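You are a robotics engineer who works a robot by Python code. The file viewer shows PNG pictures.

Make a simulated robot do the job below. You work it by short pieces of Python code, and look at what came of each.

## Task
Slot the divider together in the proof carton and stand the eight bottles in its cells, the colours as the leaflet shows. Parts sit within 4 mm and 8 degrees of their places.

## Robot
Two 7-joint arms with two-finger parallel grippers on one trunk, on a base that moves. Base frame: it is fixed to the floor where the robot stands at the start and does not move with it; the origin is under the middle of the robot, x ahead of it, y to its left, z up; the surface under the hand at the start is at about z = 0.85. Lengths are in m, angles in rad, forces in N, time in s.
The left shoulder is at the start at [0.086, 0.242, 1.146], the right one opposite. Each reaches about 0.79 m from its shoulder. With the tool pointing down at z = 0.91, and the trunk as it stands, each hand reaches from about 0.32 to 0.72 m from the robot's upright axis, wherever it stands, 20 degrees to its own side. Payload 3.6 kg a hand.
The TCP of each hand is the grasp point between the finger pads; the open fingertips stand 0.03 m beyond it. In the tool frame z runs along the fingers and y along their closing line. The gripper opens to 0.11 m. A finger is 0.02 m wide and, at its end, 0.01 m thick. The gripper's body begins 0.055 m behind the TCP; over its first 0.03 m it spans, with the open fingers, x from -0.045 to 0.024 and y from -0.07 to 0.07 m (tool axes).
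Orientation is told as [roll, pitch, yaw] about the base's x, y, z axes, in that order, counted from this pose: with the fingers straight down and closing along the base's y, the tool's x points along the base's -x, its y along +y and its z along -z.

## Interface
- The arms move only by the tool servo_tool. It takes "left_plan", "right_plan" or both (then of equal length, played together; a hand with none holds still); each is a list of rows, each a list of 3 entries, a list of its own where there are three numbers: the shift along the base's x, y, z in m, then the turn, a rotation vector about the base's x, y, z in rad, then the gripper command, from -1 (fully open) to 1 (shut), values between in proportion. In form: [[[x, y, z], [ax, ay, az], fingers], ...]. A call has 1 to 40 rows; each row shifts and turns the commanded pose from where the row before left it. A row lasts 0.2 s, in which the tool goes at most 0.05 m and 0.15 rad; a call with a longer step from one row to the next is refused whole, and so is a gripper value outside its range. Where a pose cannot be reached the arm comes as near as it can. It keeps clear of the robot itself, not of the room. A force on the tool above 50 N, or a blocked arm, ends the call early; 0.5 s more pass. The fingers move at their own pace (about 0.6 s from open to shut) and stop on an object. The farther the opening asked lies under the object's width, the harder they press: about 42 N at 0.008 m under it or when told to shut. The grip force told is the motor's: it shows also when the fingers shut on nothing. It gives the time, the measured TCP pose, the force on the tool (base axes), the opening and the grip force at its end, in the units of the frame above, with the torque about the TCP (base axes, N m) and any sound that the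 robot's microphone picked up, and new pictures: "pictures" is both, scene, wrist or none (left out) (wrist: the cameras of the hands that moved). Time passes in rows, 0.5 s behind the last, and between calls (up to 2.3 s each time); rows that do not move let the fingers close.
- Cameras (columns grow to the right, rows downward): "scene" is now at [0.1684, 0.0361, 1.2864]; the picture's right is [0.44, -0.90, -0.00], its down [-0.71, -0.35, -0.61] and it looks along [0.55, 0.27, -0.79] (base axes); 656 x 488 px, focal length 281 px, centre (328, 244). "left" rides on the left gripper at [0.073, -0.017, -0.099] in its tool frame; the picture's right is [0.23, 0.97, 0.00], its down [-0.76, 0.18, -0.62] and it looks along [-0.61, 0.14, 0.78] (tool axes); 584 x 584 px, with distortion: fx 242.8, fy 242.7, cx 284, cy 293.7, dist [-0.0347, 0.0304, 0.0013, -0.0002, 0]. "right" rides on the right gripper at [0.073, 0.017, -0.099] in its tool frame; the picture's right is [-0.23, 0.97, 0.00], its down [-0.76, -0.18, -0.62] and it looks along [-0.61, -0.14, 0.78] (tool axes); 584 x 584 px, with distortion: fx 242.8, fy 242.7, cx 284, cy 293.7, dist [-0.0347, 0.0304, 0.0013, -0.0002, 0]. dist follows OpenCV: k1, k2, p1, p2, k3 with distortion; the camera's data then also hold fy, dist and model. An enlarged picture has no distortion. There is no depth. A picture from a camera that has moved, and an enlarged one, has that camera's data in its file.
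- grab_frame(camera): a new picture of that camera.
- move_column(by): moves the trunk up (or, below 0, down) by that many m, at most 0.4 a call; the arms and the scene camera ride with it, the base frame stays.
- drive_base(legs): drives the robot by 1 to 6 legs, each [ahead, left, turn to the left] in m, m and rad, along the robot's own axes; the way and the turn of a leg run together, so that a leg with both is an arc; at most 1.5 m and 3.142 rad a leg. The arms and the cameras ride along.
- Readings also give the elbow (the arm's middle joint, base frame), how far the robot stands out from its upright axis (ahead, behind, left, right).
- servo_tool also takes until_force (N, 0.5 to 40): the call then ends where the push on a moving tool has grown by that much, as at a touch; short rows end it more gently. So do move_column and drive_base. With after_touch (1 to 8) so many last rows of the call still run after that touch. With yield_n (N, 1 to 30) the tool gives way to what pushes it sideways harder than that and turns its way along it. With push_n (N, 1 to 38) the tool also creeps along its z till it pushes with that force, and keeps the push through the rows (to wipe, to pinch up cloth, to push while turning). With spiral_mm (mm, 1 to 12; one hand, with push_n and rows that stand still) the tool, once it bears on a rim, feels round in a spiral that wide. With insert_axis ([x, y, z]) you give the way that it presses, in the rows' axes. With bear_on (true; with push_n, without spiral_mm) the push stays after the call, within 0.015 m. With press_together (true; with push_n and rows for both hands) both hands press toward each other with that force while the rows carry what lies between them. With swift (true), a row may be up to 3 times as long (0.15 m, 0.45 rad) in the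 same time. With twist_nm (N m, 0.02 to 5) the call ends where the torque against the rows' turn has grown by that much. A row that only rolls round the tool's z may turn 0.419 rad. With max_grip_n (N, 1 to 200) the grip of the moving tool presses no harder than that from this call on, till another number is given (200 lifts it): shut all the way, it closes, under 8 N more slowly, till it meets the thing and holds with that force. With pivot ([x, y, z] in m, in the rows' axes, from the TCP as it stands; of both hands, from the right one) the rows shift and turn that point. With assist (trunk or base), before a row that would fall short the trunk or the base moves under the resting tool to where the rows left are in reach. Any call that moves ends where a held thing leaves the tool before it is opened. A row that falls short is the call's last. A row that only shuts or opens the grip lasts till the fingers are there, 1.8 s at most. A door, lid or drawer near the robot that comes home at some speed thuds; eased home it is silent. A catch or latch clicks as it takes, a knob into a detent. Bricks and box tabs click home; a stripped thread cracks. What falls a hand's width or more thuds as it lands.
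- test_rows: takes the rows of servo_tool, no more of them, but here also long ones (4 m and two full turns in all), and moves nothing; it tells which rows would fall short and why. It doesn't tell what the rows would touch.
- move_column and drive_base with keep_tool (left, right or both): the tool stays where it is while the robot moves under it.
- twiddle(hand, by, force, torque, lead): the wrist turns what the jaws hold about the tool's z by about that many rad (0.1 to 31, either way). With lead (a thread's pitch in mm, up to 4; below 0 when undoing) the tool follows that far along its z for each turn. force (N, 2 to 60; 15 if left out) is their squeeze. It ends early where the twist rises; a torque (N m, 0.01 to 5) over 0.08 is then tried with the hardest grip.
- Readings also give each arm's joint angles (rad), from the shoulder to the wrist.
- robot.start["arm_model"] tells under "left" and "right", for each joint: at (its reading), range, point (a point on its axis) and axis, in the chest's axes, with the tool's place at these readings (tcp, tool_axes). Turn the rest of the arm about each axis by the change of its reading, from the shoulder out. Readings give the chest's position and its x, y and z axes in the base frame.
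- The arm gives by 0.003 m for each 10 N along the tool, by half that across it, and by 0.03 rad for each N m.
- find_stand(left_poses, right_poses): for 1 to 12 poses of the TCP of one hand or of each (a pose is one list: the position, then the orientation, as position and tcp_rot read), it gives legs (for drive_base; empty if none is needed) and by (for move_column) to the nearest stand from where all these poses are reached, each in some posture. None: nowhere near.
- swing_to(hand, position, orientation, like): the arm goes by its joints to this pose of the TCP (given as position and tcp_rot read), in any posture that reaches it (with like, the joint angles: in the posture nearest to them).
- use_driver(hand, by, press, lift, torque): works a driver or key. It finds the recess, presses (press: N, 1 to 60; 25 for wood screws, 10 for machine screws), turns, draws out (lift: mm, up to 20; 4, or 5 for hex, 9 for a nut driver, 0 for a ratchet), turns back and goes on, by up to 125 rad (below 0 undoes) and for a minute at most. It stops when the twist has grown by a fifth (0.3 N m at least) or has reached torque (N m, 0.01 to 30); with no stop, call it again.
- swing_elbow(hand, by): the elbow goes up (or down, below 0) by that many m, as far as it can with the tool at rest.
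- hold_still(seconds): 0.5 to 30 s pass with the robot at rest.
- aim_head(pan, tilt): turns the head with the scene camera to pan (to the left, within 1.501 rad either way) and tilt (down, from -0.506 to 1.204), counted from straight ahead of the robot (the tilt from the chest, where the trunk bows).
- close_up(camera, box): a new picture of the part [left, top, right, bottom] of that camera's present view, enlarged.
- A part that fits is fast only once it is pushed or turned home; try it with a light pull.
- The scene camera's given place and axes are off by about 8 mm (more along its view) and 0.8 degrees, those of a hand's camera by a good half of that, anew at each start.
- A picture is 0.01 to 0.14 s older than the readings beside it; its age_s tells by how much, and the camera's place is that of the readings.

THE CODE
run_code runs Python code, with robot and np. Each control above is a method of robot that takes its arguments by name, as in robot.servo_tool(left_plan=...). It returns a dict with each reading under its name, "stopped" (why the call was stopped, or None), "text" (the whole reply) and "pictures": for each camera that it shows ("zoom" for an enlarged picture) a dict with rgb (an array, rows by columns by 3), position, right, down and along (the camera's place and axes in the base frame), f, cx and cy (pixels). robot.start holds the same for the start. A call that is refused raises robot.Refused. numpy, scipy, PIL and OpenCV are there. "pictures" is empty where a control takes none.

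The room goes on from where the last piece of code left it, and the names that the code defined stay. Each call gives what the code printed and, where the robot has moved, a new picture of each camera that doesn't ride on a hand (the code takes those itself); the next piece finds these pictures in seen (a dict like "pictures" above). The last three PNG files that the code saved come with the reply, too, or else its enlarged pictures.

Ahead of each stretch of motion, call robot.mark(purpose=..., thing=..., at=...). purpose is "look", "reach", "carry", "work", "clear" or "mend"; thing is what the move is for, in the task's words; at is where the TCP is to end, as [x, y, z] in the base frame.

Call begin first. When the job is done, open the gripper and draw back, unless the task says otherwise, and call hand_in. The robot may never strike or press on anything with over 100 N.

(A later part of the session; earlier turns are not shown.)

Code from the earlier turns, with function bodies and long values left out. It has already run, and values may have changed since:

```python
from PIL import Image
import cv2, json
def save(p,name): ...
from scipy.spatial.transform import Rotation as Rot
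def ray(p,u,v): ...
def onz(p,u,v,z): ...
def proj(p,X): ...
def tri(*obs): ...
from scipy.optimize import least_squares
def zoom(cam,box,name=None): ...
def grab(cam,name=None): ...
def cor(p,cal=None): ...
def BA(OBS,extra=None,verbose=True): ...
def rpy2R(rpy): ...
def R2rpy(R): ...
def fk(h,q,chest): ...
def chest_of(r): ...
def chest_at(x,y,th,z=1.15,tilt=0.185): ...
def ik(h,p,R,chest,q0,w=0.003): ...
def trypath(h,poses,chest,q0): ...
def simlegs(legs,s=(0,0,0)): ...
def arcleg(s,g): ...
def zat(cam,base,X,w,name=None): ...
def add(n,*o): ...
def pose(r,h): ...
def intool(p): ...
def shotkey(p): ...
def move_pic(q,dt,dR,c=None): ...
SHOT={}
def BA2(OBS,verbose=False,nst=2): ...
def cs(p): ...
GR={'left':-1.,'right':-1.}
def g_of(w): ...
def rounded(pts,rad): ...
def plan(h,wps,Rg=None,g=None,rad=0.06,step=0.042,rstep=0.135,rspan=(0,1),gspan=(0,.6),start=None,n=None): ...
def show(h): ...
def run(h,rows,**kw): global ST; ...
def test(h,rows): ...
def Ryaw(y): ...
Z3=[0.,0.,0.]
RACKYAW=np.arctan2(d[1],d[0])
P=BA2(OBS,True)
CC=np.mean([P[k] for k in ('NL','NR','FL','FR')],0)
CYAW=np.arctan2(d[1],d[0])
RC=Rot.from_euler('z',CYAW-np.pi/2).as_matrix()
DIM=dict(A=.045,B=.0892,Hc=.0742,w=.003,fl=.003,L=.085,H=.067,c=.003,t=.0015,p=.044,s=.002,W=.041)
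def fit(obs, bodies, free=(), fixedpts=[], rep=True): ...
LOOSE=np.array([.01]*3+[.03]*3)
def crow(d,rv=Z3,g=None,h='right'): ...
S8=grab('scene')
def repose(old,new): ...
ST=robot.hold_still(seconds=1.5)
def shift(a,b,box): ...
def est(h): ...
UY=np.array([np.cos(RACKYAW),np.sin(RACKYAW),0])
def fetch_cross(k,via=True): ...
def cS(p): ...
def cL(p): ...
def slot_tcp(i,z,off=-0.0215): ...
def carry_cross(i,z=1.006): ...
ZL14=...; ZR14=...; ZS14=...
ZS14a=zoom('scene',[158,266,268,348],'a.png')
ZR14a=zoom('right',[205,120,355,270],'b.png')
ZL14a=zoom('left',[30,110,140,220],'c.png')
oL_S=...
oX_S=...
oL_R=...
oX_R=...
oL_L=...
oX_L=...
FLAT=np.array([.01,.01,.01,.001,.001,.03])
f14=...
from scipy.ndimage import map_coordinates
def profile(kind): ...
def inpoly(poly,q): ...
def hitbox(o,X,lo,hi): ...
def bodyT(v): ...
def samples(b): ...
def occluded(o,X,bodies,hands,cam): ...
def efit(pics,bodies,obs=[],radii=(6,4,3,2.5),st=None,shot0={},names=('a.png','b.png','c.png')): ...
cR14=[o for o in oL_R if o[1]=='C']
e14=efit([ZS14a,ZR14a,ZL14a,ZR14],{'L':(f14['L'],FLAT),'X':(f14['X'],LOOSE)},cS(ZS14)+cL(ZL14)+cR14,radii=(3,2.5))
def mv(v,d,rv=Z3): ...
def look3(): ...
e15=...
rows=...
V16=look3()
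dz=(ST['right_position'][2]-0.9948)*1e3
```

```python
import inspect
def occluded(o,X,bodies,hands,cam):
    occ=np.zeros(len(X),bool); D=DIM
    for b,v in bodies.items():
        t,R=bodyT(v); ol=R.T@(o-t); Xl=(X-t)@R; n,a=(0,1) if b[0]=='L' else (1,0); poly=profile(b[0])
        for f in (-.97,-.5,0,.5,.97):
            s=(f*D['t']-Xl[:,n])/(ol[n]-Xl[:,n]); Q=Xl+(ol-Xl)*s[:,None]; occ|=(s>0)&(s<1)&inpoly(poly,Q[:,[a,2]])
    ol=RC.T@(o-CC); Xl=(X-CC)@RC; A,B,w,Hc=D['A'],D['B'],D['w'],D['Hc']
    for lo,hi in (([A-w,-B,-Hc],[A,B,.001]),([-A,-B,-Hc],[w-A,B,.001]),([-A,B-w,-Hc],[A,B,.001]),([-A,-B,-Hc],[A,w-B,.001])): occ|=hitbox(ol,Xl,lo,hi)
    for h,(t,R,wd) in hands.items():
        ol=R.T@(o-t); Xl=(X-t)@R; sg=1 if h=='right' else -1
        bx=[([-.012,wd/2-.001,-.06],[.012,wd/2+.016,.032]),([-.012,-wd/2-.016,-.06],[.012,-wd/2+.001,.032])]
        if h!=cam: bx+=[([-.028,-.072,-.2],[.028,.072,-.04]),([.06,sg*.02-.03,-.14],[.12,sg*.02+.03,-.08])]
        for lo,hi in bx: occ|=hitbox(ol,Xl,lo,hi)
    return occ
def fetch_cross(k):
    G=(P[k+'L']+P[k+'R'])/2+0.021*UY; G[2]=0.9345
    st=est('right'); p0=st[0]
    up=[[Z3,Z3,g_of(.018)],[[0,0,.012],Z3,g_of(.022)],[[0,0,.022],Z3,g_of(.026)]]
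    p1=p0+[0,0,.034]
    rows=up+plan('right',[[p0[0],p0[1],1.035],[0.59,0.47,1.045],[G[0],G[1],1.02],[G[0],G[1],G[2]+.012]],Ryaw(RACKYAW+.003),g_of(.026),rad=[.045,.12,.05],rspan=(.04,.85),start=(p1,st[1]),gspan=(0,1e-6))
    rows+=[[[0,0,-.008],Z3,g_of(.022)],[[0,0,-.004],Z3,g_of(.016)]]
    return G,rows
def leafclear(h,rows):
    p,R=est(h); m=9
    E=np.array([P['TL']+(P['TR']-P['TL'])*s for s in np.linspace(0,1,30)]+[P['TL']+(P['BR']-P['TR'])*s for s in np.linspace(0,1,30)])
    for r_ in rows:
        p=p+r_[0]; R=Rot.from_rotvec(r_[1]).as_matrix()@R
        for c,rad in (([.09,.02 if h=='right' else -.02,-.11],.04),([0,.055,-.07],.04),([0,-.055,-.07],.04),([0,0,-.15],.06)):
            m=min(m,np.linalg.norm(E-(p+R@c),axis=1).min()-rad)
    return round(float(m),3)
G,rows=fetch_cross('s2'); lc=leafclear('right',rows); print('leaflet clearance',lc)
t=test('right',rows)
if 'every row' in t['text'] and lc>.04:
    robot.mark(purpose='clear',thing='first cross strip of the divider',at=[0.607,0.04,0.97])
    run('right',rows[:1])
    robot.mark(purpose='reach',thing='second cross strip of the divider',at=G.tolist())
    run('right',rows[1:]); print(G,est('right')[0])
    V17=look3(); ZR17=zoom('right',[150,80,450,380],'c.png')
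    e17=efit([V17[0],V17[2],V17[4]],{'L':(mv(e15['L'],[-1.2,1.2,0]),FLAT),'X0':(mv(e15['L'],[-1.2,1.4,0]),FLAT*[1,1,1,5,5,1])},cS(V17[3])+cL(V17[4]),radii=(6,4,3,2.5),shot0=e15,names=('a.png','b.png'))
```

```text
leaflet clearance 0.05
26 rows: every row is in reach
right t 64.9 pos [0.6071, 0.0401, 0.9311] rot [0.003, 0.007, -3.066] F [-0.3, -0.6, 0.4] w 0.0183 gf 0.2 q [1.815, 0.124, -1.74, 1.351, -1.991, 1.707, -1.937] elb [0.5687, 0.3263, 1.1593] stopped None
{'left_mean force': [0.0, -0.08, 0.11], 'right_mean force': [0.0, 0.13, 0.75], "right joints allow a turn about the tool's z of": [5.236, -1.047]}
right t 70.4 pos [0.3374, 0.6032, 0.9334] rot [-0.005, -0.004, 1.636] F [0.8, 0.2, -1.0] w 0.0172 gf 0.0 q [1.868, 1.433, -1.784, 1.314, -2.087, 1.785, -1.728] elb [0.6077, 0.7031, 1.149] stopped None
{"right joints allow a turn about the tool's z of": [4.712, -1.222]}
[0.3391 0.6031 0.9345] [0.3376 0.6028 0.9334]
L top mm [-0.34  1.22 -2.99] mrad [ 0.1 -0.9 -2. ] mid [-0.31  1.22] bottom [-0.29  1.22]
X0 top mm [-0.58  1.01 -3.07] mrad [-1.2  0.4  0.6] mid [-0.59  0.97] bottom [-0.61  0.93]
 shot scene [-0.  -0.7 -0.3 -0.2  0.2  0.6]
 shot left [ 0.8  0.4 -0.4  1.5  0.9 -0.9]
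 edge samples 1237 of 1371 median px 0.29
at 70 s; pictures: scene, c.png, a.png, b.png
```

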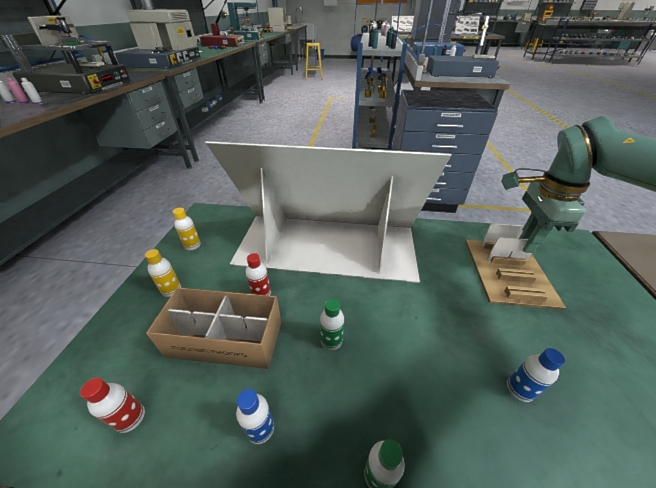

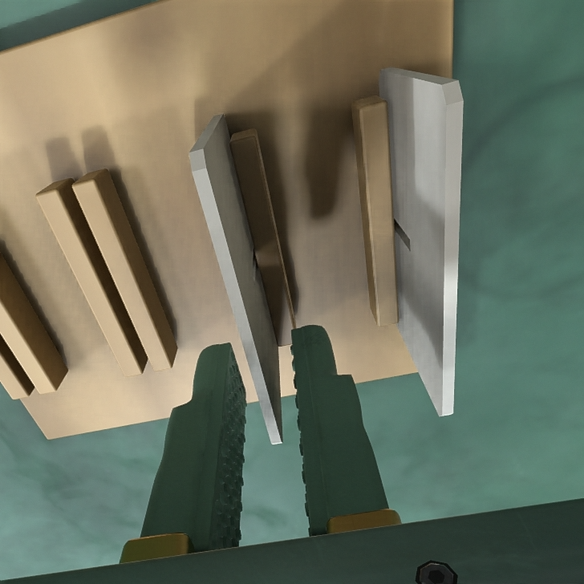

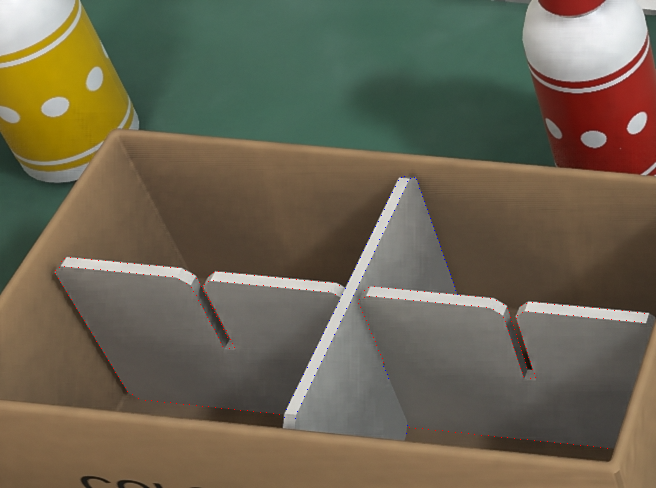

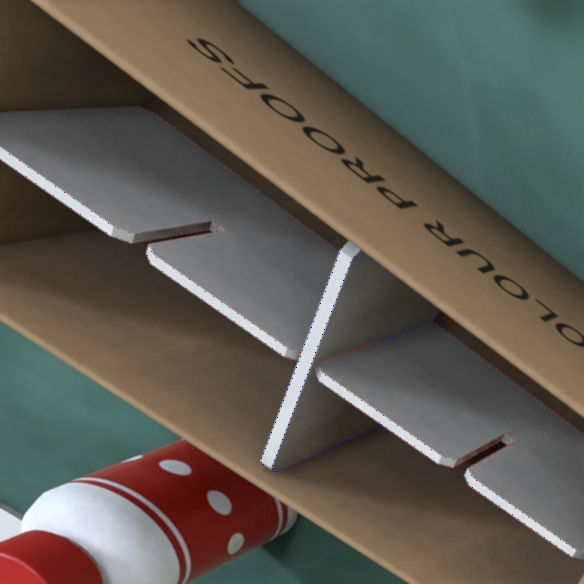

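```python
LP=e17['L']
def carry_cross(i,z,pre):
    p0,R0_=est('right'); p0=p0+pre; X=slot_tcp(i,z,-0.022)
    return X,plan('right',[[p0[0],p0[1],1.05],[0.59,0.48,1.075],[X[0],X[1],1.06],X],Ryaw(CYAW+np.pi/2),1.0,rad=[0.06,0.12,0.045],rspan=(.16,.93),start=(p0,R0_),gspan=(0,1e-6))
pre=np.array([.0011,0,0]); X,rows=carry_cross(-1,1.004,pre); lc=leafclear('right',rows); print(lc)
t=test('right',rows)
if 'every row' in t['text'] and lc>.04:
    run('right',[[pre.tolist(),Z3,GR['right']],[Z3,Z3,1.0]])
    robot.mark(purpose='carry',thing='second cross strip of the divider',at=slot_tcp(-1,0.930).tolist())
    run('right',rows); print(X,est('right')[0])
    V18=(zoom('scene',[140,260,260,350]),zoom('right',[180,90,380,290]),zoom('left',[40,110,170,240]),zat('scene',S8,[.631,.05,.91],160),zoom('left',[0,40,210,250]))
    g0=np.r_[RC.T@(est('right')[0]-CC)+[.0215,0,-.0095],0,0,0]; print(g0)
    TIGHT=np.array([.0003]*3+[.001,.001,.003])
    e18=efit(V18[:3],{'L':(e17['L'],TIGHT),'X0':(e17['X0'],TIGHT),'X':(g0,LOOSE)},cS(V18[3])+cL(V18[4]),radii=(9,7,5,4,3,2.5),shot0=e17)
```

```text
0.066
23 rows: every row is in reach
right t 71.4 pos [0.3387, 0.6026, 0.933] rot [0.0, -0.002, 1.635] F [-1.7, 0.6, 0.7] w 0.0019 gf 21.9 q [1.866, 1.442, -1.78, 1.33, -2.091, 1.784, -1.717] elb [0.6091, 0.7075, 1.1489] stopped None
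{"right joints allow a turn about the tool's z of": [4.712, -1.222]}
right t 76.5 pos [0.6138, -0.003, 1.0022] rot [0.002, 0.004, -3.065] F [0.5, -0.1, -0.2] w 0.0019 gf 22.0 q [1.955, -0.04, -1.73, 1.107, -1.89, 1.831, -2.086] elb [0.6037, 0.2859, 1.2015] stopped None
{"right joints allow a turn about the tool's z of": [5.411, -0.873]}
[ 0.6117 -0.0033  1.004 ] [ 0.6149 -0.0018  1.0032]
[ 0.0024 -0.0417  0.0702  0.      0.      0.    ]
L top mm [-0.45  1.19 -2.93] mrad [ 0.4 -1.2 -2. ] mid [-0.41  1.2 ] bottom [-0.37  1.22]
X0 top mm [-0.66  0.95 -3.03] mrad [-1.6  0.3  1. ] mid [-0.67  0.9 ] bottom [-0.68  0.85]
X top mm [  4.34 -42.06  72.19] mrad [ 0.7 -6.8  1.6] mid [  4.57 -42.03] bottom [  4.79 -42.01]
 shot scene [ 0.  -0.2 -0.1 -0.6  0.4  1.4]
 shot right [ 0.7  0.6 -0.5  1.1 -0.6 -0.6]
 shot left [ 0.7  0.5 -0.2  1.3  0.7 -0.8]
 edge samples 1534 of 1671 median px 0.26
at 76 s; pictures: scene, a.png, b.png, c.png
```

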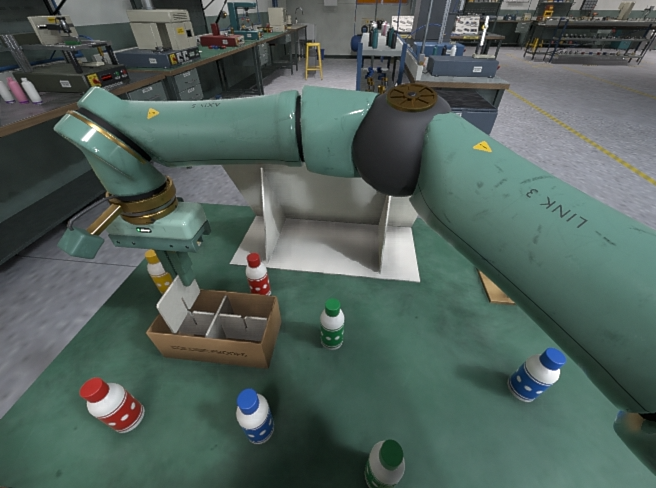

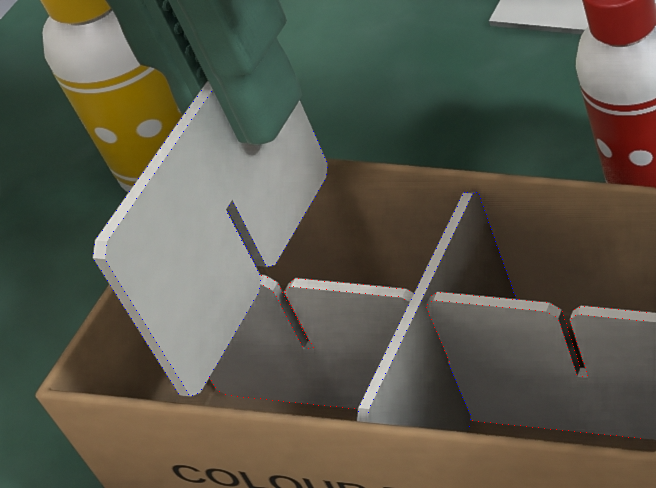

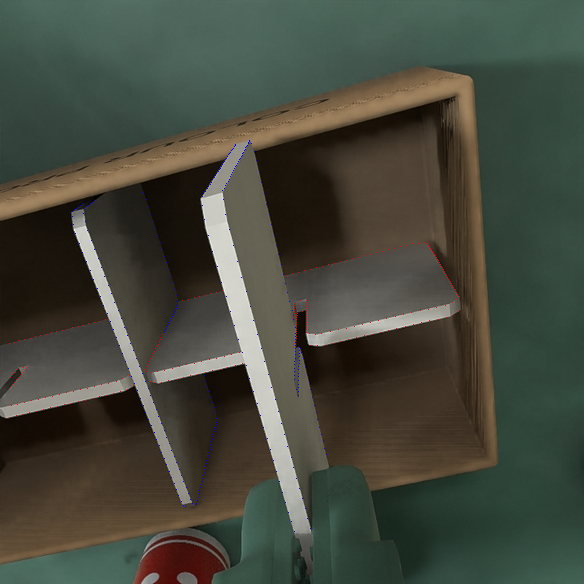

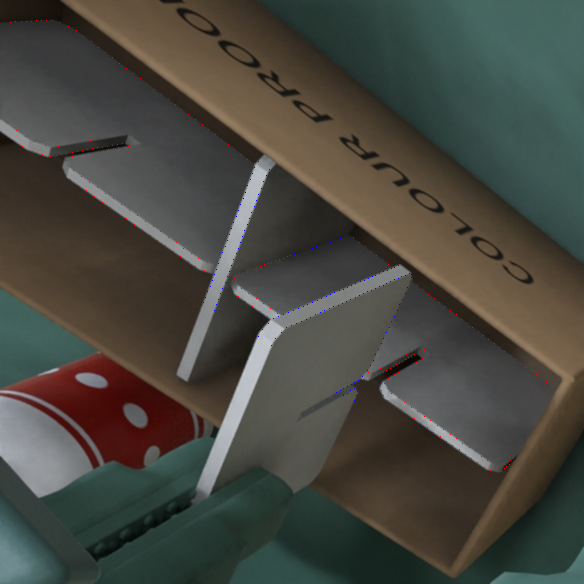

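```python
run('right',[crow([-4.8,-1.2,-3.5]),crow([0,0,-4]),crow([0,0,-3.5])])
def look3b(): return (zoom('scene',[140,260,260,350]),zoom('right',[180,90,380,290]),zoom('left',[40,110,170,240]),zat('scene',S8,[.631,.05,.91],160),zoom('left',[0,40,210,250]))
V19=look3b()
e19=efit(V19[:3],{'L':(e18['L'],TIGHT),'X0':(e18['X0'],TIGHT),'X':(mv(e18['X'],[-4.8,-1.2,-11]),LOOSE)},cS(V19[3])+cL(V19[4]),radii=(9,7,5,4,3,2.5),shot0=e17)
```

```text
right t 77.3 pos [0.6098, -0.0063, 0.9927] rot [0.002, 0.004, -3.065] F [-0.4, -0.3, -0.1] w 0.0019 gf 21.6 q [1.934, -0.047, -1.74, 1.079, -1.894, 1.813, -2.098] elb [0.6045, 0.2836, 1.1972] stopped None
{"right joints allow a turn about the tool's z of": [5.411, -0.873]}
L top mm [-0.44  1.22 -2.89] mrad [ 0.5 -1.4 -2.3] mid [-0.39  1.23] bottom [-0.35  1.25]
X0 top mm [-0.7   0.95 -3.  ] mrad [-2.1  0.2  1.4] mid [-0.71  0.88] bottom [-0.71  0.81]
X top mm [ -1.24 -44.52  61.38] mrad [ 0.1 -7.4  1.2] mid [ -0.99 -44.52] bottom [ -0.75 -44.52]
 shot scene [ 0.1 -0.1  0.  -1.   0.4  1.3]
 shot right [-0.4 -0.7  0.3  1.3  0.3  0.4]
 shot left [ 0.6  0.3 -0.2  1.6  0.4 -1.2]
 edge samples 1403 of 1526 median px 0.26
at 77 s; pictures: scene, a.png, b.png, c.png
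```

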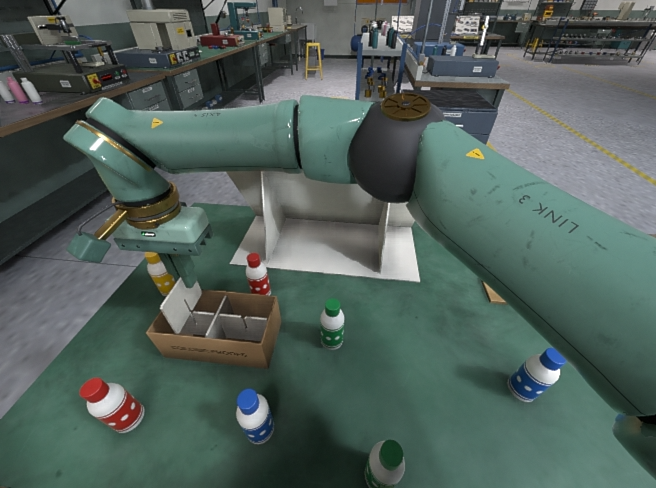

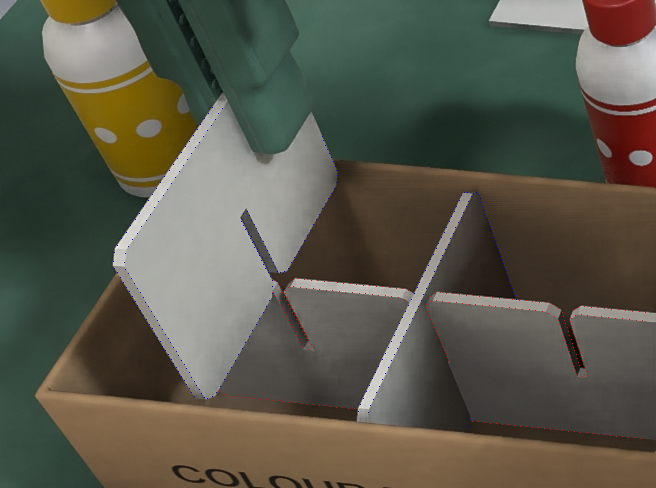

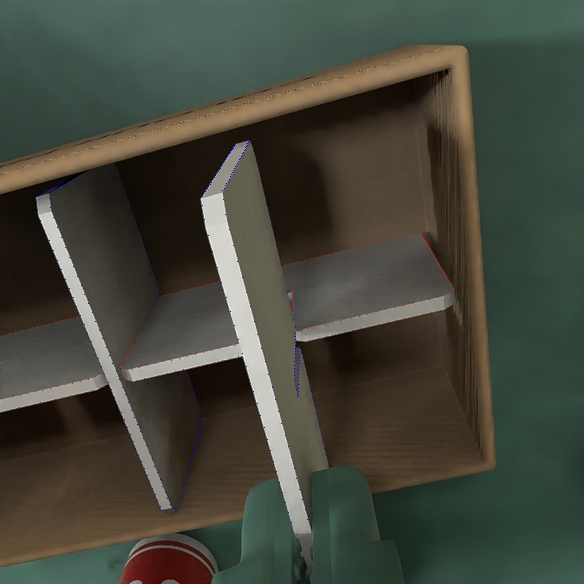

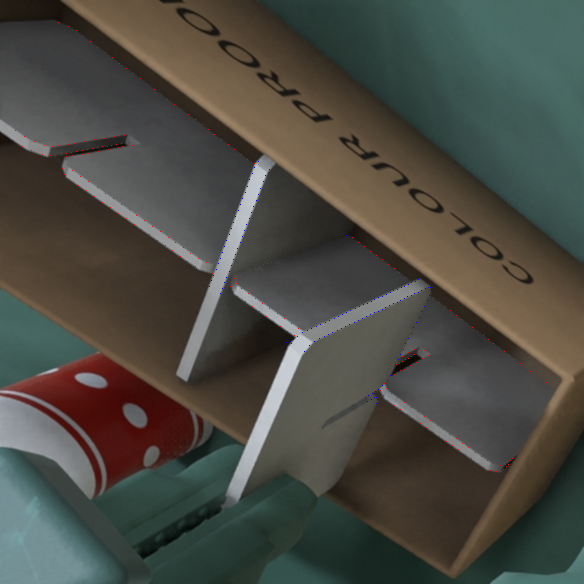

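```python
robot.mark(purpose='work',thing='second cross strip of the divider',at=slot_tcp(-1,0.929).tolist())
rows=[crow([0.5,0.2,-2]),crow([0,0,-2.5]),crow([0,0,-3.5])]+[crow([0.04,0,-4.1]) for i in range(13)]+[crow([0,0,-1.4]) for i in range(4)]
run('right',rows,until_force=4)
V20=look3b(); save(V20[3],'a.png'); save(V20[1],'b.png'); save(V20[4],'c.png')
print(shift(V19[3],V20[3],(470,330,530,460)),shift(V19[3],V20[3],(14,280,80,340)))
```

```text
right t 82.0 pos [0.6099, -0.0031, 0.9284] rot [0.002, 0.004, -3.065] F [0.3, 0.7, 2.1] w 0.0019 gf 21.8 q [1.817, -0.047, -1.777, 1.089, -1.932, 1.698, -2.032] elb [0.5984, 0.2847, 1.1562] stopped stopped in row 20 (right hand): the force on the tool changed by as much as was asked; the commanded pose now lies on the row's line, as far along as the tool got
{"right joints allow a turn about the tool's z of": [5.411, -0.873], 'stopped in row 20 (right hand)': "the force on the tool changed by as much as was asked; the commanded pose now lies on the row's line, as far along as the tool got"}
(np.float64(-0.54), np.float64(-0.7), 0.98) (np.float64(0.88), np.float64(-1.52), 0.89)
at 82 s; pictures: scene, a.png, b.png, c.png
```

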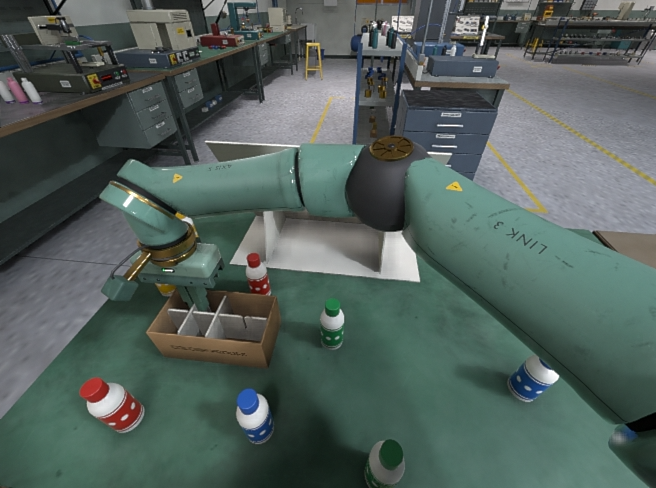

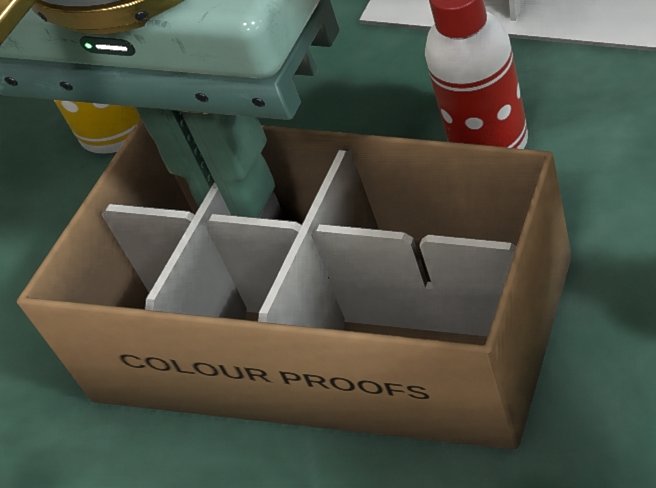

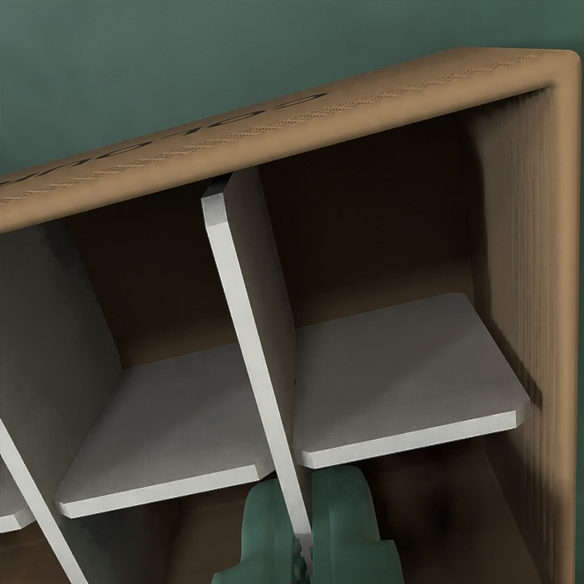

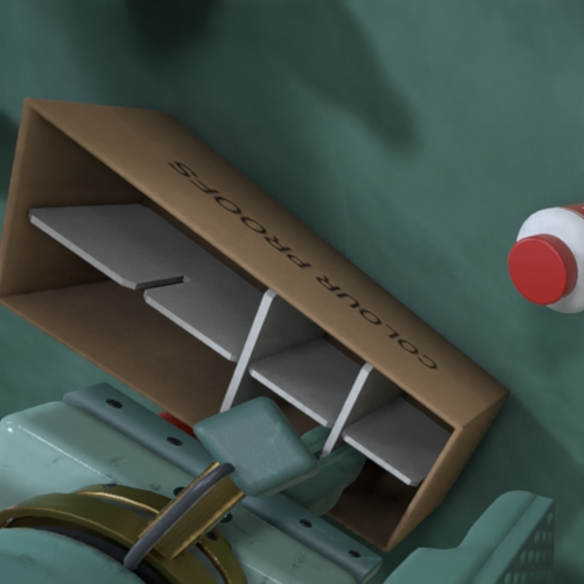

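```python
def fetch_cross(k):
    G=(P[k+'L']+P[k+'R'])/2+0.021*UY+[.0008,0,0]; G[2]=0.935
    st=est('right'); p0=st[0]
    up=[[Z3,Z3,g_of(.018)],[[0,0,.012],Z3,g_of(.022)],[[0,0,.022],Z3,g_of(.026)]]
    p1=p0+[0,0,.034]
    rows=up+plan('right',[[p0[0],p0[1],1.035],[0.585,0.51,1.05],[G[0],G[1],1.02],[G[0],G[1],G[2]+.012]],Ryaw(RACKYAW),g_of(.026),rad=[.045,.13,.05],rspan=(.04,.85),start=(p1,st[1]),gspan=(0,1e-6))
    rows+=[[[0,0,-.008],Z3,g_of(.022)],[[0,0,-.004],Z3,g_of(.016)]]
    return G,rows
G,rows=fetch_cross('s1'); lc=leafclear('right',rows); print('leaflet clearance',lc)
t=test('right',rows)
if 'every row' in t['text'] and lc>.04:
    robot.mark(purpose='clear',thing='second cross strip of the divider',at=[0.61,-0.003,0.97])
    run('right',rows[:1])
    robot.mark(purpose='reach',thing='third cross strip of the divider',at=G.tolist())
    run('right',rows[1:]); print(G,est('right')[0])
    V21=look3(); ZR21=zoom('right',[150,80,450,380],'c.png')
    def cS(p): return [(p,'C','A,-B,0',18,301),(p,'C','A,B,0',491.5,351.3),(p,'C','-A,B,0',553.5,152.5),(p,'C','A,B,-Hc',519.5,450.3)]
    def cL(p): return [(p,'C','A,B,0',24,97.5),(p,'C','A,-B,0',462.5,427.5),(p,'C','-A,-B,0',387.5,553),(p,'C','A,-B,-Hc',510.5,392.5)]
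    F5=FLAT*[1,1,1,5,5,1]
    e21=efit([V21[0],V21[2],V21[4]],{'L':(e19['L'],FLAT),'X0':(e19['X0'],F5),'X1':(mv(e19['L'],[0,-44.1,0]),F5)},cS(V21[3])+cL(V21[4]),radii=(6,4,3,2.5),shot0=e17,names=('a.png','b.png'))
```

```text
leaflet clearance 0.055
29 rows: every row is in reach
right t 82.6 pos [0.6098, -0.0027, 0.9279] rot [0.0, 0.004, -3.065] F [-0.1, -0.8, -0.3] w 0.0181 gf 0.0 q [1.817, -0.045, -1.777, 1.093, -1.932, 1.698, -2.03] elb [0.5984, 0.2847, 1.1562] stopped None
{'left_mean force': [-0.09, -0.31, 0.32], 'right_mean force': [0.2, 0.01, 0.81], "right joints allow a turn about the tool's z of": [5.411, -0.873]}
right t 88.7 pos [0.2898, 0.5977, 0.9379] rot [-0.001, 0.001, 1.629] F [-0.1, -0.9, -0.7] w 0.0161 gf 0.1 q [1.831, 1.248, -1.761, 0.983, -2.044, 1.796, -1.876] elb [0.5714, 0.6605, 1.1499] stopped None
{"right joints allow a turn about the tool's z of": [4.887, -1.047]}
[0.2899 0.6    0.935 ] [0.2898 0.5986 0.9379]
L top mm [ 0.01  0.6  -2.87] mrad [ 0.3 -1.  -1.4] mid [0.04 0.61] bottom [0.08 0.62]
X0 top mm [ 0.12  0.42 -2.91] mrad [ 1.4  0.  -1.2] mid [0.12 0.47] bottom [0.12 0.51]
X1 top mm [ -0.21 -43.28  -2.88] mrad [ 1.2 -1.3  2. ] mid [ -0.17 -43.23] bottom [ -0.12 -43.19]
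 shot scene [ 0.  -0.7  0.2 -0.1 -0.7  1.6]
 shot left [ 0.7  0.9 -0.2  1.1 -0.7  0.3]
 edge samples 1476 of 1673 median px 0.29
at 89 s; pictures: scene, c.png, a.png, b.png
```

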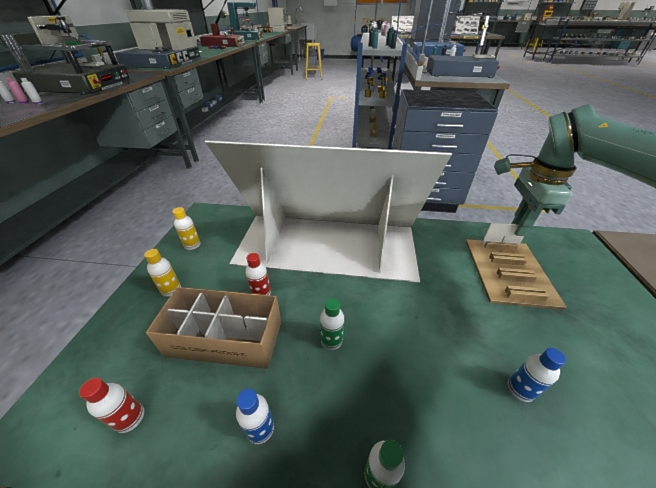

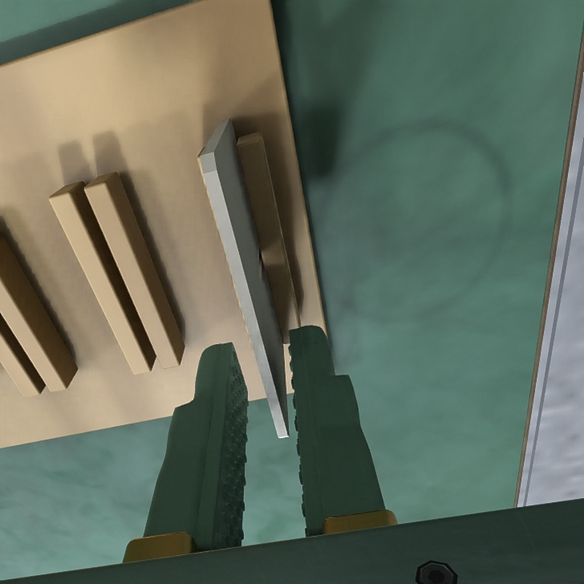

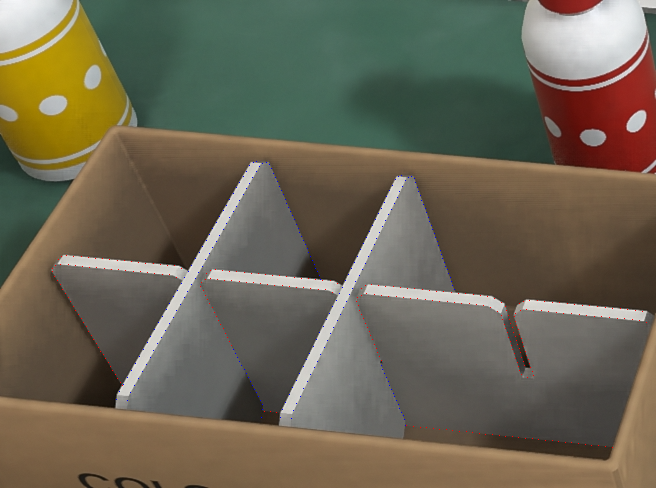

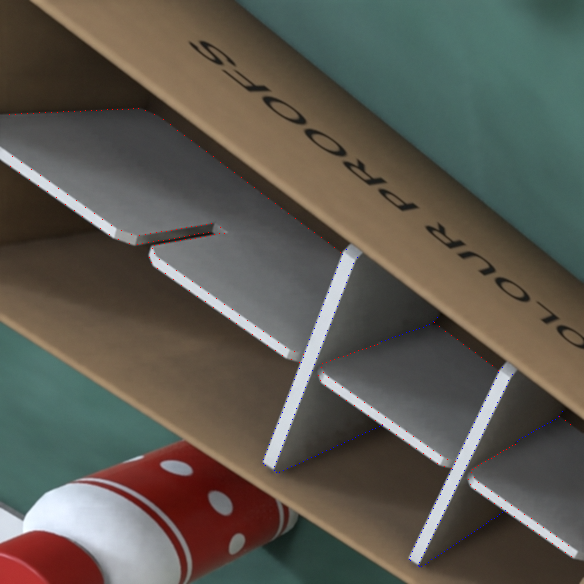

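```python
LP=e21['L']
def carry_cross(i,z,pre):
    p0,R0_=est('right'); p0=p0+pre; X=slot_tcp(i,z,-0.023)
    return X,plan('right',[[p0[0],p0[1],1.05],[0.59,0.49,1.075],[X[0],X[1],1.06],X],Ryaw(CYAW+np.pi/2-.003),1.0,rad=[0.06,0.12,0.045],rspan=(.16,.93),start=(p0,R0_),gspan=(0,1e-6))
pre=np.array([-.0005,0.0005,-.002]); X,rows=carry_cross(1,1.005,pre); lc=leafclear('right',rows); print(lc)
t=test('right',rows)
if 'every row' in t['text'] and lc>.04:
    run('right',[[pre.tolist(),Z3,GR['right']],[Z3,Z3,1.0]]); zg=est('right')[0][2]
    robot.mark(purpose='carry',thing='third cross strip of the divider',at=slot_tcp(1,0.932).tolist())
    run('right',rows); print(X,est('right')[0])
    def look3c(): return (zoom('scene',[180,268,290,350]),zoom('right',[180,90,380,290]),zoom('left',[0,70,130,200]),zat('scene',S8,[.631,.05,.91],160),zoom('left',[0,40,210,250]))
    V22=look3c()
    g0=np.r_[RC.T@(est('right')[0]-CC)+[.021,0,.9243-zg+.001],0,0,0]; print(g0)
    e22=efit(V22[:3],{'L':(e21['L'],TIGHT),'X0':(e21['X0'],TIGHT),'X1':(e21['X1'],TIGHT),'X':(g0,LOOSE)},cS(V22[3])+cL(V22[4]),radii=(9,7,5,4,3,2.5),shot0=e21)
```

```text
0.06
22 rows: every row is in reach
right t 90.2 pos [0.2893, 0.5997, 0.9355] rot [0.0, 0.0, 1.629] F [-0.2, 0.1, -0.2] w 0.0014 gf 42.0 q [1.824, 1.251, -1.759, 0.984, -2.04, 1.785, -1.874] elb [0.5716, 0.6607, 1.1498] stopped None
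{"right joints allow a turn about the tool's z of": [4.887, -1.047]}
right t 95.0 pos [0.6021, 0.0826, 1.0023] rot [-0.001, -0.005, -3.067] F [0.4, -0.6, 0.0] w 0.0022 gf 18.2 q [1.991, 0.267, -1.733, 1.552, -1.899, 1.782, -1.929] elb [0.5523, 0.3705, 1.2106] stopped None
{"right joints allow a turn about the tool's z of": [5.411, -1.047]}
[0.6047 0.084  1.005 ] [0.6023 0.084  1.003 ]
[-0.0043  0.0448  0.0692  0.      0.      0.    ]
L top mm [ 0.01  0.8  -2.79] mrad [ 0.6 -0.7 -2. ] mid [0.03 0.82] bottom [0.05 0.84]
X0 top mm [ 0.11  0.61 -2.9 ] mrad [ 1.4 -0.1 -1.3] mid [0.11 0.66] bottom [0.12 0.7 ]
X1 top mm [ -0.23 -43.09  -2.85] mrad [ 1.3 -1.3  2.4] mid [ -0.19 -43.04] bottom [ -0.15 -43.  ]
X top mm [-3.48 44.96 69.51] mrad [-0.3  4.7  1.4] mid [-3.64 44.96] bottom [-3.8  44.95]
 shot scene [-0.1 -0.5 -0.3 -0.3 -0.1  1.6]
 shot right [ 1.1  0.1  0.8 -0.2 -2.3  1.9]
 shot left [ 0.5  0.9 -0.2  1.  -0.6 -0.4]
 edge samples 1582 of 1724 median px 0.25
at 95 s; pictures: scene, a.png, b.png, c.png
```

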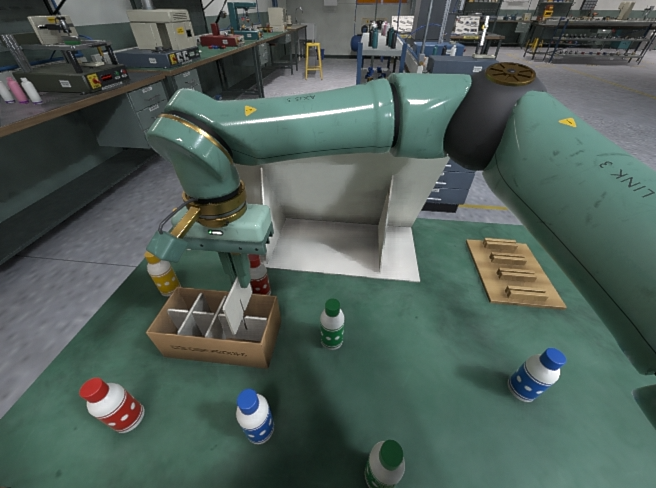

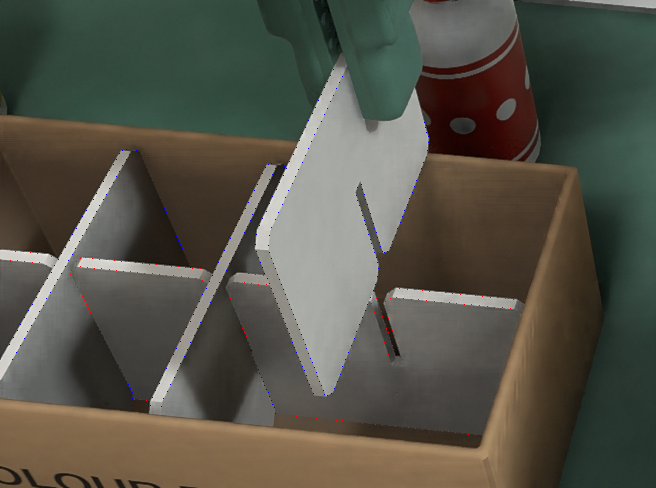

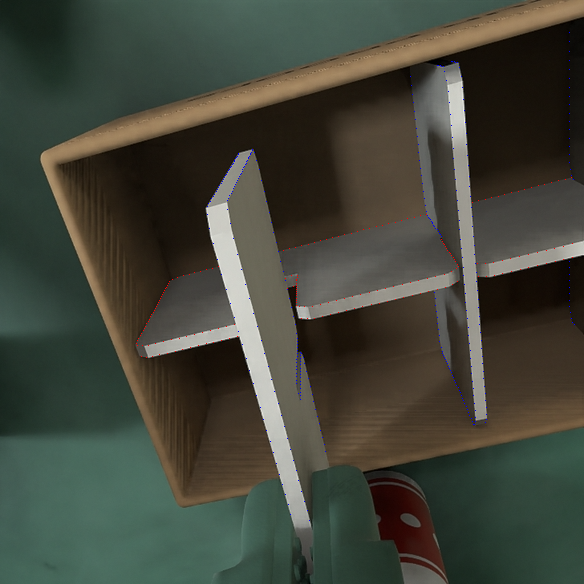

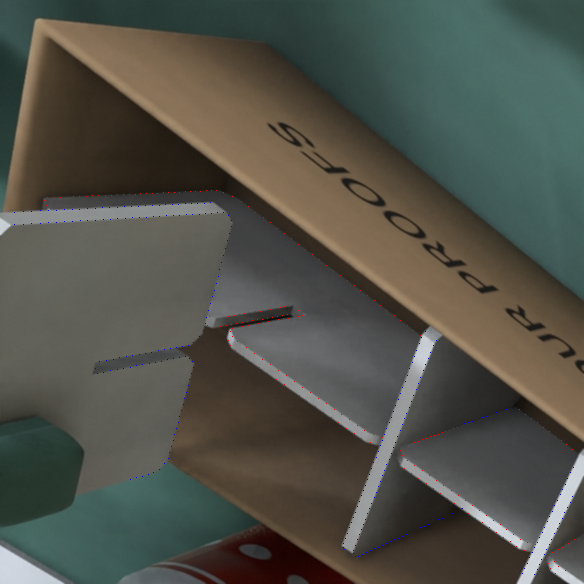

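```python
run('right',[crow([3.8,-0.3,-2]),crow([0,0,-2.7]),crow([0,0,-3])])
V23=look3c()
e23=efit(V23[:3],{'L':(e21['L'],TIGHT),'X0':(e21['X0'],TIGHT),'X1':(e21['X1'],TIGHT),'X':(mv(e22['X'],[3.8,-.3,-7.7]),LOOSE)},cS(V23[3])+cL(V23[4]),radii=(9,7,5,4,3,2.5),shot0=e21)
v=e23['X']; b=(v[:3]+np.cross(v[3:],[0,0,-DIM['H']]))*1e3; dd=np.array([0.1,44.6])-b[:2]; print(dd)
if abs(dd[0])<1.2 and abs(dd[1])<1.8:
    robot.mark(purpose='work',thing='third cross strip of the divider',at=slot_tcp(1,0.931).tolist())
    D=v[2]*1e3+2.9
    rows=[crow([dd[0],dd[1]*.6,-2]),crow([0,0,-2.5]),crow([0,0,-3.5])]+[crow([0,-.05,-(D-11)/13]) for i in range(13)]+[crow([0,0,-1.4]) for i in range(4)]
    z0=ST['right_position'][2]; run('right',rows,until_force=4); print('travel',z0-ST['right_position'][2],'of',D)
    V24=look3c(); save(V24[3],'a.png'); save(V24[1],'b.png'); save(V24[4],'c.png')
```

```text
right t 95.9 pos [0.6078, 0.083, 0.9951] rot [0.001, -0.003, -3.07] F [0.7, 0.1, -0.1] w 0.0022 gf 18.4 q [1.976, 0.264, -1.735, 1.571, -1.908, 1.768, -1.901] elb [0.5533, 0.3667, 1.2098] stopped None
{"right joints allow a turn about the tool's z of": [5.411, -1.047]}
L top mm [-0.    0.78 -2.82] mrad [ 0.4 -0.6 -1.5] mid [0.01 0.79] bottom [0.03 0.81]
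X0 top mm [ 0.09  0.62 -2.9 ] mrad [ 1.4 -0.1 -0.9] mid [0.1  0.66] bottom [0.1  0.71]
X1 top mm [ -0.23 -43.09  -2.85] mrad [ 1.3 -1.2  2.6] mid [ -0.18 -43.05] bottom [ -0.14 -43.01]
X top mm [ 2.22 44.69 61.32] mrad [0.7 4.7 1.2] mid [ 2.06 44.71] bottom [ 1.9  44.73]
 shot scene [ 0.1 -0.4 -0.2 -0.2  0.1  1.8]
 shot right [ 0.6  0.2  0.5  1.2 -1.8  0.3]
 shot left [ 0.6  0.9  0.1  0.8 -0.8 -0.1]
 edge samples 1548 of 1660 median px 0.25
[-1.8042 -0.1313]
at 96 s; pictures: scene, a.png, b.png, c.png
```

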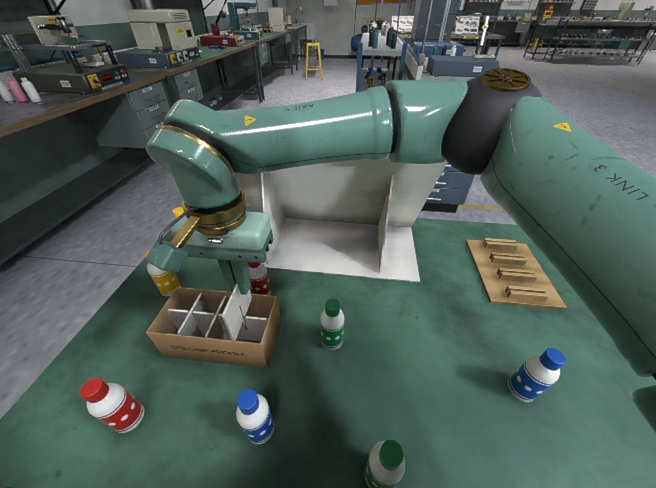

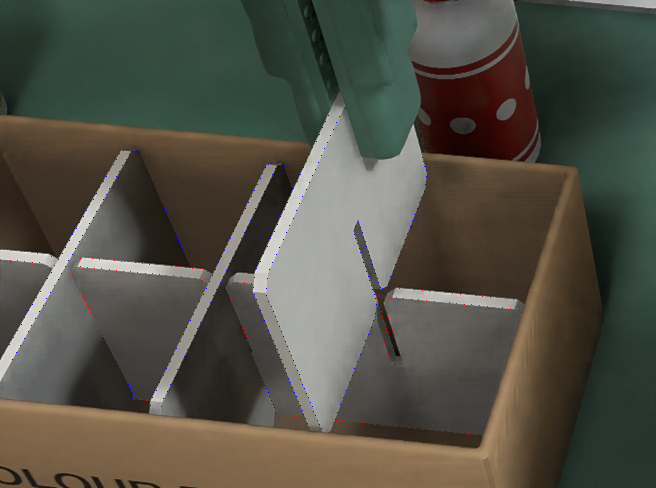

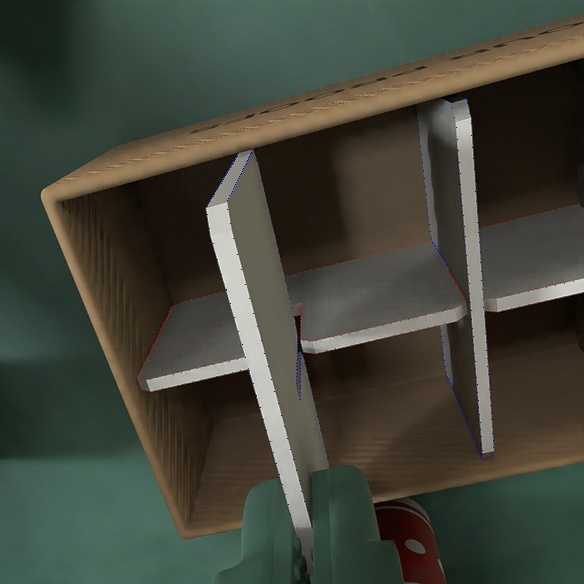

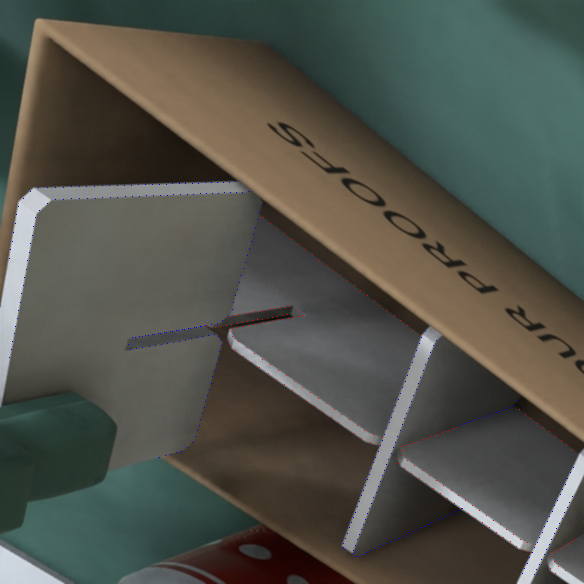

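```python
robot.mark(purpose='work',thing='third cross strip of the divider',at=slot_tcp(1,0.931).tolist())
D=v[2]*1e3+2.9
rows=[crow([-1.0,0,-2]),crow([0,0,-2.5]),crow([0,0,-3.5])]+[crow([0,-.04,-(D-11)/13]) for i in range(13)]+[crow([0,0,-1.4]) for i in range(4)]
z0=ST['right_position'][2]; run('right',rows,until_force=4); print('travel',z0-ST['right_position'][2],'of',D)
V24=look3c(); save(V24[3],'a.png'); save(V24[1],'b.png')
print(shift(V23[3],V24[3],(470,330,530,460)),shift(V23[3],V24[3],(14,280,80,340)))
S24=grab('scene'); ZSb=zat('scene',S24,[.6287,.5254,.9],110,'c.png')
```

```text
right t 100.7 pos [0.6091, 0.0832, 0.9302] rot [0.0, -0.001, -3.068] F [0.2, 0.7, 1.5] w 0.0022 gf 18.4 q [1.857, 0.258, -1.784, 1.573, -1.97, 1.656, -1.836] elb [0.5536, 0.3632, 1.1713] stopped stopped in row 20 (right hand): the force on the tool changed by as much as was asked; the commanded pose now lies on the row's line, as far along as the tool got
{"right joints allow a turn about the tool's z of": [5.236, -1.222], 'stopped in row 20 (right hand)': "the force on the tool changed by as much as was asked; the commanded pose now lies on the row's line, as far along as the tool got"}
travel 0.06489999999999996 of 64.22274942539511
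(np.float64(3.44), np.float64(1.16), 0.97) (np.float64(1.0), np.float64(0.43), 0.69)
at 101 s; pictures: scene, a.png, b.png, c.png
```

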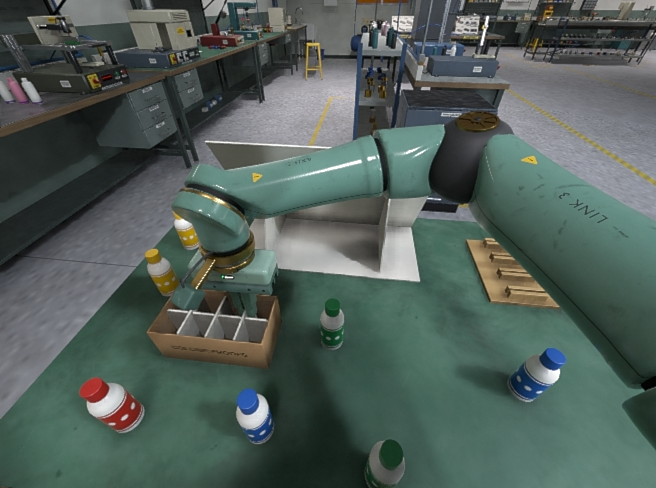

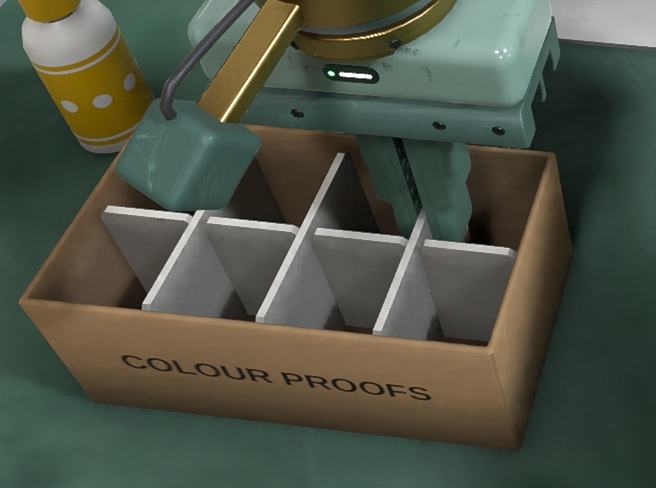

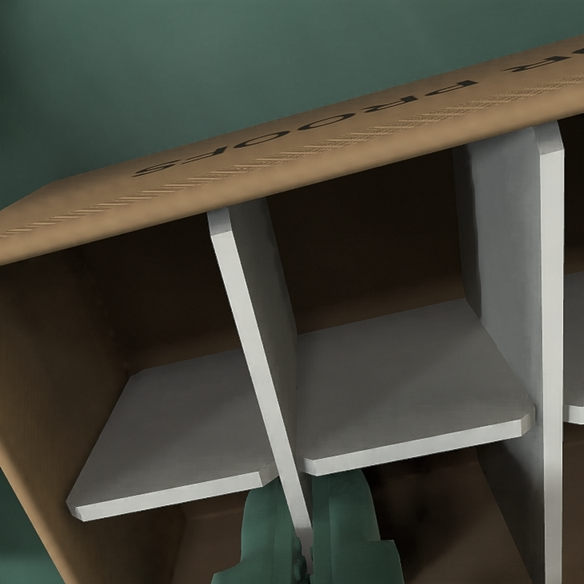

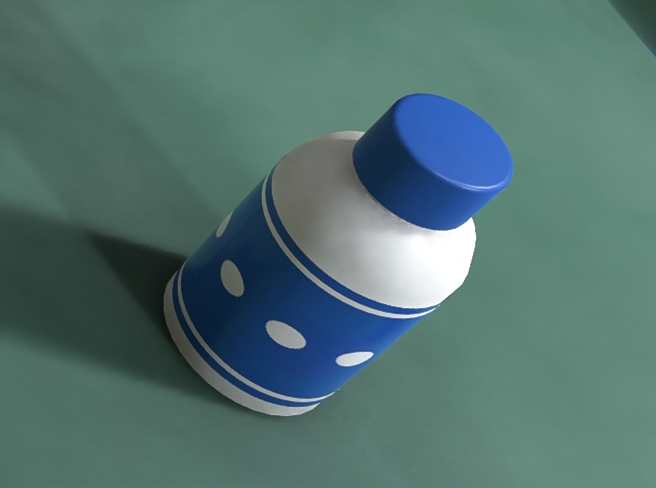

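```python
q=cor(ZSb); Bc=P['blueL']
def circ(c,r,n=200): a=np.linspace(0,2*np.pi,n); return np.array(c)+r*np.stack([np.cos(a),np.sin(a),0*a],1)
def dline(q,c,u,v):
    o,d=ray(q,u,v); n=np.cross(d,[0,0,1]); n/=np.linalg.norm(n); return float((o-c)@n)
print('body',dline(q,Bc,222,218),dline(q,Bc,400,337),dline(q,Bc,190,258),dline(q,Bc,340,389),'cap',dline(q,Bc,375,123),dline(q,Bc,490,202))
c0=onz(q,455,141,.9523); print(c0)
for z in (.934,.936,.938):
    uv=proj(q,circ([*c0[:2],z],.0108)); print(z,np.linalg.norm(uv-[390,211],axis=1).min(),np.linalg.norm(uv-[435,230],axis=1).min())
CELL=lambda i,j: CC+RC@np.array([i*.0221,(j-1.5)*.04412,0])
ch=chest_of(ST); YB=CYAW+np.pi/2
trypath('right',[('redN',[*P['redN'][:2],.968],YB),('c',[*CELL(-1,3)[:2],1.05],YB),('greenN',[*P['greenN'][:2],.968],YB),('c',[*CELL(-1,1)[:2],1.05],YB),('blueM',[*P['blueM'][:2],.968],YB),('c',[*CELL(-1,0)[:2],1.08],YB)],ch,ST['right_joint angles'])
trypath('left',[('yelF',[*P['yelF'][:2],.968],YB),('up',[*P['yelF'][:2],1.08],YB),('c',[*CELL(-1,2)[:2],1.05],YB),('redF',[*P['redF'][:2],.968],YB),('c',[*CELL(1,0)[:2],1.05],YB)],ch,ST['left_joint angles'])
t=test('left',plan('left',[[*P['yelF'][:2],1.08],[*P['yelF'][:2],.968]],Ryaw(YB),g_of(.04),rad=.01))
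```

```text
body -0.018091867269983537 0.02083426818182843 -0.01727411421020362 0.02112836490928606 cap -0.009783636035924062 0.013354792749357898
[0.6294 0.5275 0.9523]
0.934 1.8539580703364669 1.5854524349712602
0.936 7.760475500683977 6.474448126942862
0.938 13.961962320938207 11.561090069107893
right redN 0.0 [ 1.91  0.21 -1.8   1.21 -1.88  1.73 -2.19] elbow [0.5576 0.3527 1.1889]
right c 0.0 [ 2.09  0.32 -1.71  1.6  -1.84  1.86 -1.97] elbow [0.5545 0.3907 1.2422]
right greenN 0.0 [ 1.98  0.7  -1.79  2.08 -1.98  1.71 -1.8 ] elbow [0.5261 0.5028 1.1961]
right c 0.0 [ 2.06  0.02 -1.73  1.17 -1.84  1.89 -2.11] elbow [0.5983 0.3067 1.2352]
right blueM 0.0 [ 1.9   0.24 -1.66  2.09 -2.02  1.75 -1.33] elbow [0.5538 0.3602 1.188 ]
right c 0.0001 [ 2.09 -0.2  -1.75  0.79 -1.83  2.   -2.33] elbow [0.6463 0.2597 1.2398]
left yelF 0.0001 [ 1.84  0.04 -1.79  0.57  2.38 -1.84  0.59] elbow [ 0.8329 -0.0703  1.1652]
left up 0.002 [ 1.98 -0.13 -1.72  0.2   2.56 -2.18  0.59] elbow [ 0.8154 -0.0199  1.2105]
left c 0.0 [ 2.11  0.11 -1.77  1.35  2.52 -1.81  1.25] elbow [ 0.8595 -0.08    1.2501]
left redF 0.0 [ 2.04  0.73 -1.87  2.08  2.2  -1.65  1.29] elbow [ 1.0039 -0.2023  1.2088]
left c 0.0 [ 2.13  0.4  -1.79  1.56  2.49 -1.82  1.17] elbow [ 0.9203 -0.1449  1.2488]
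12 rows: every row is in reach
at 101 s; pictures: scene
```

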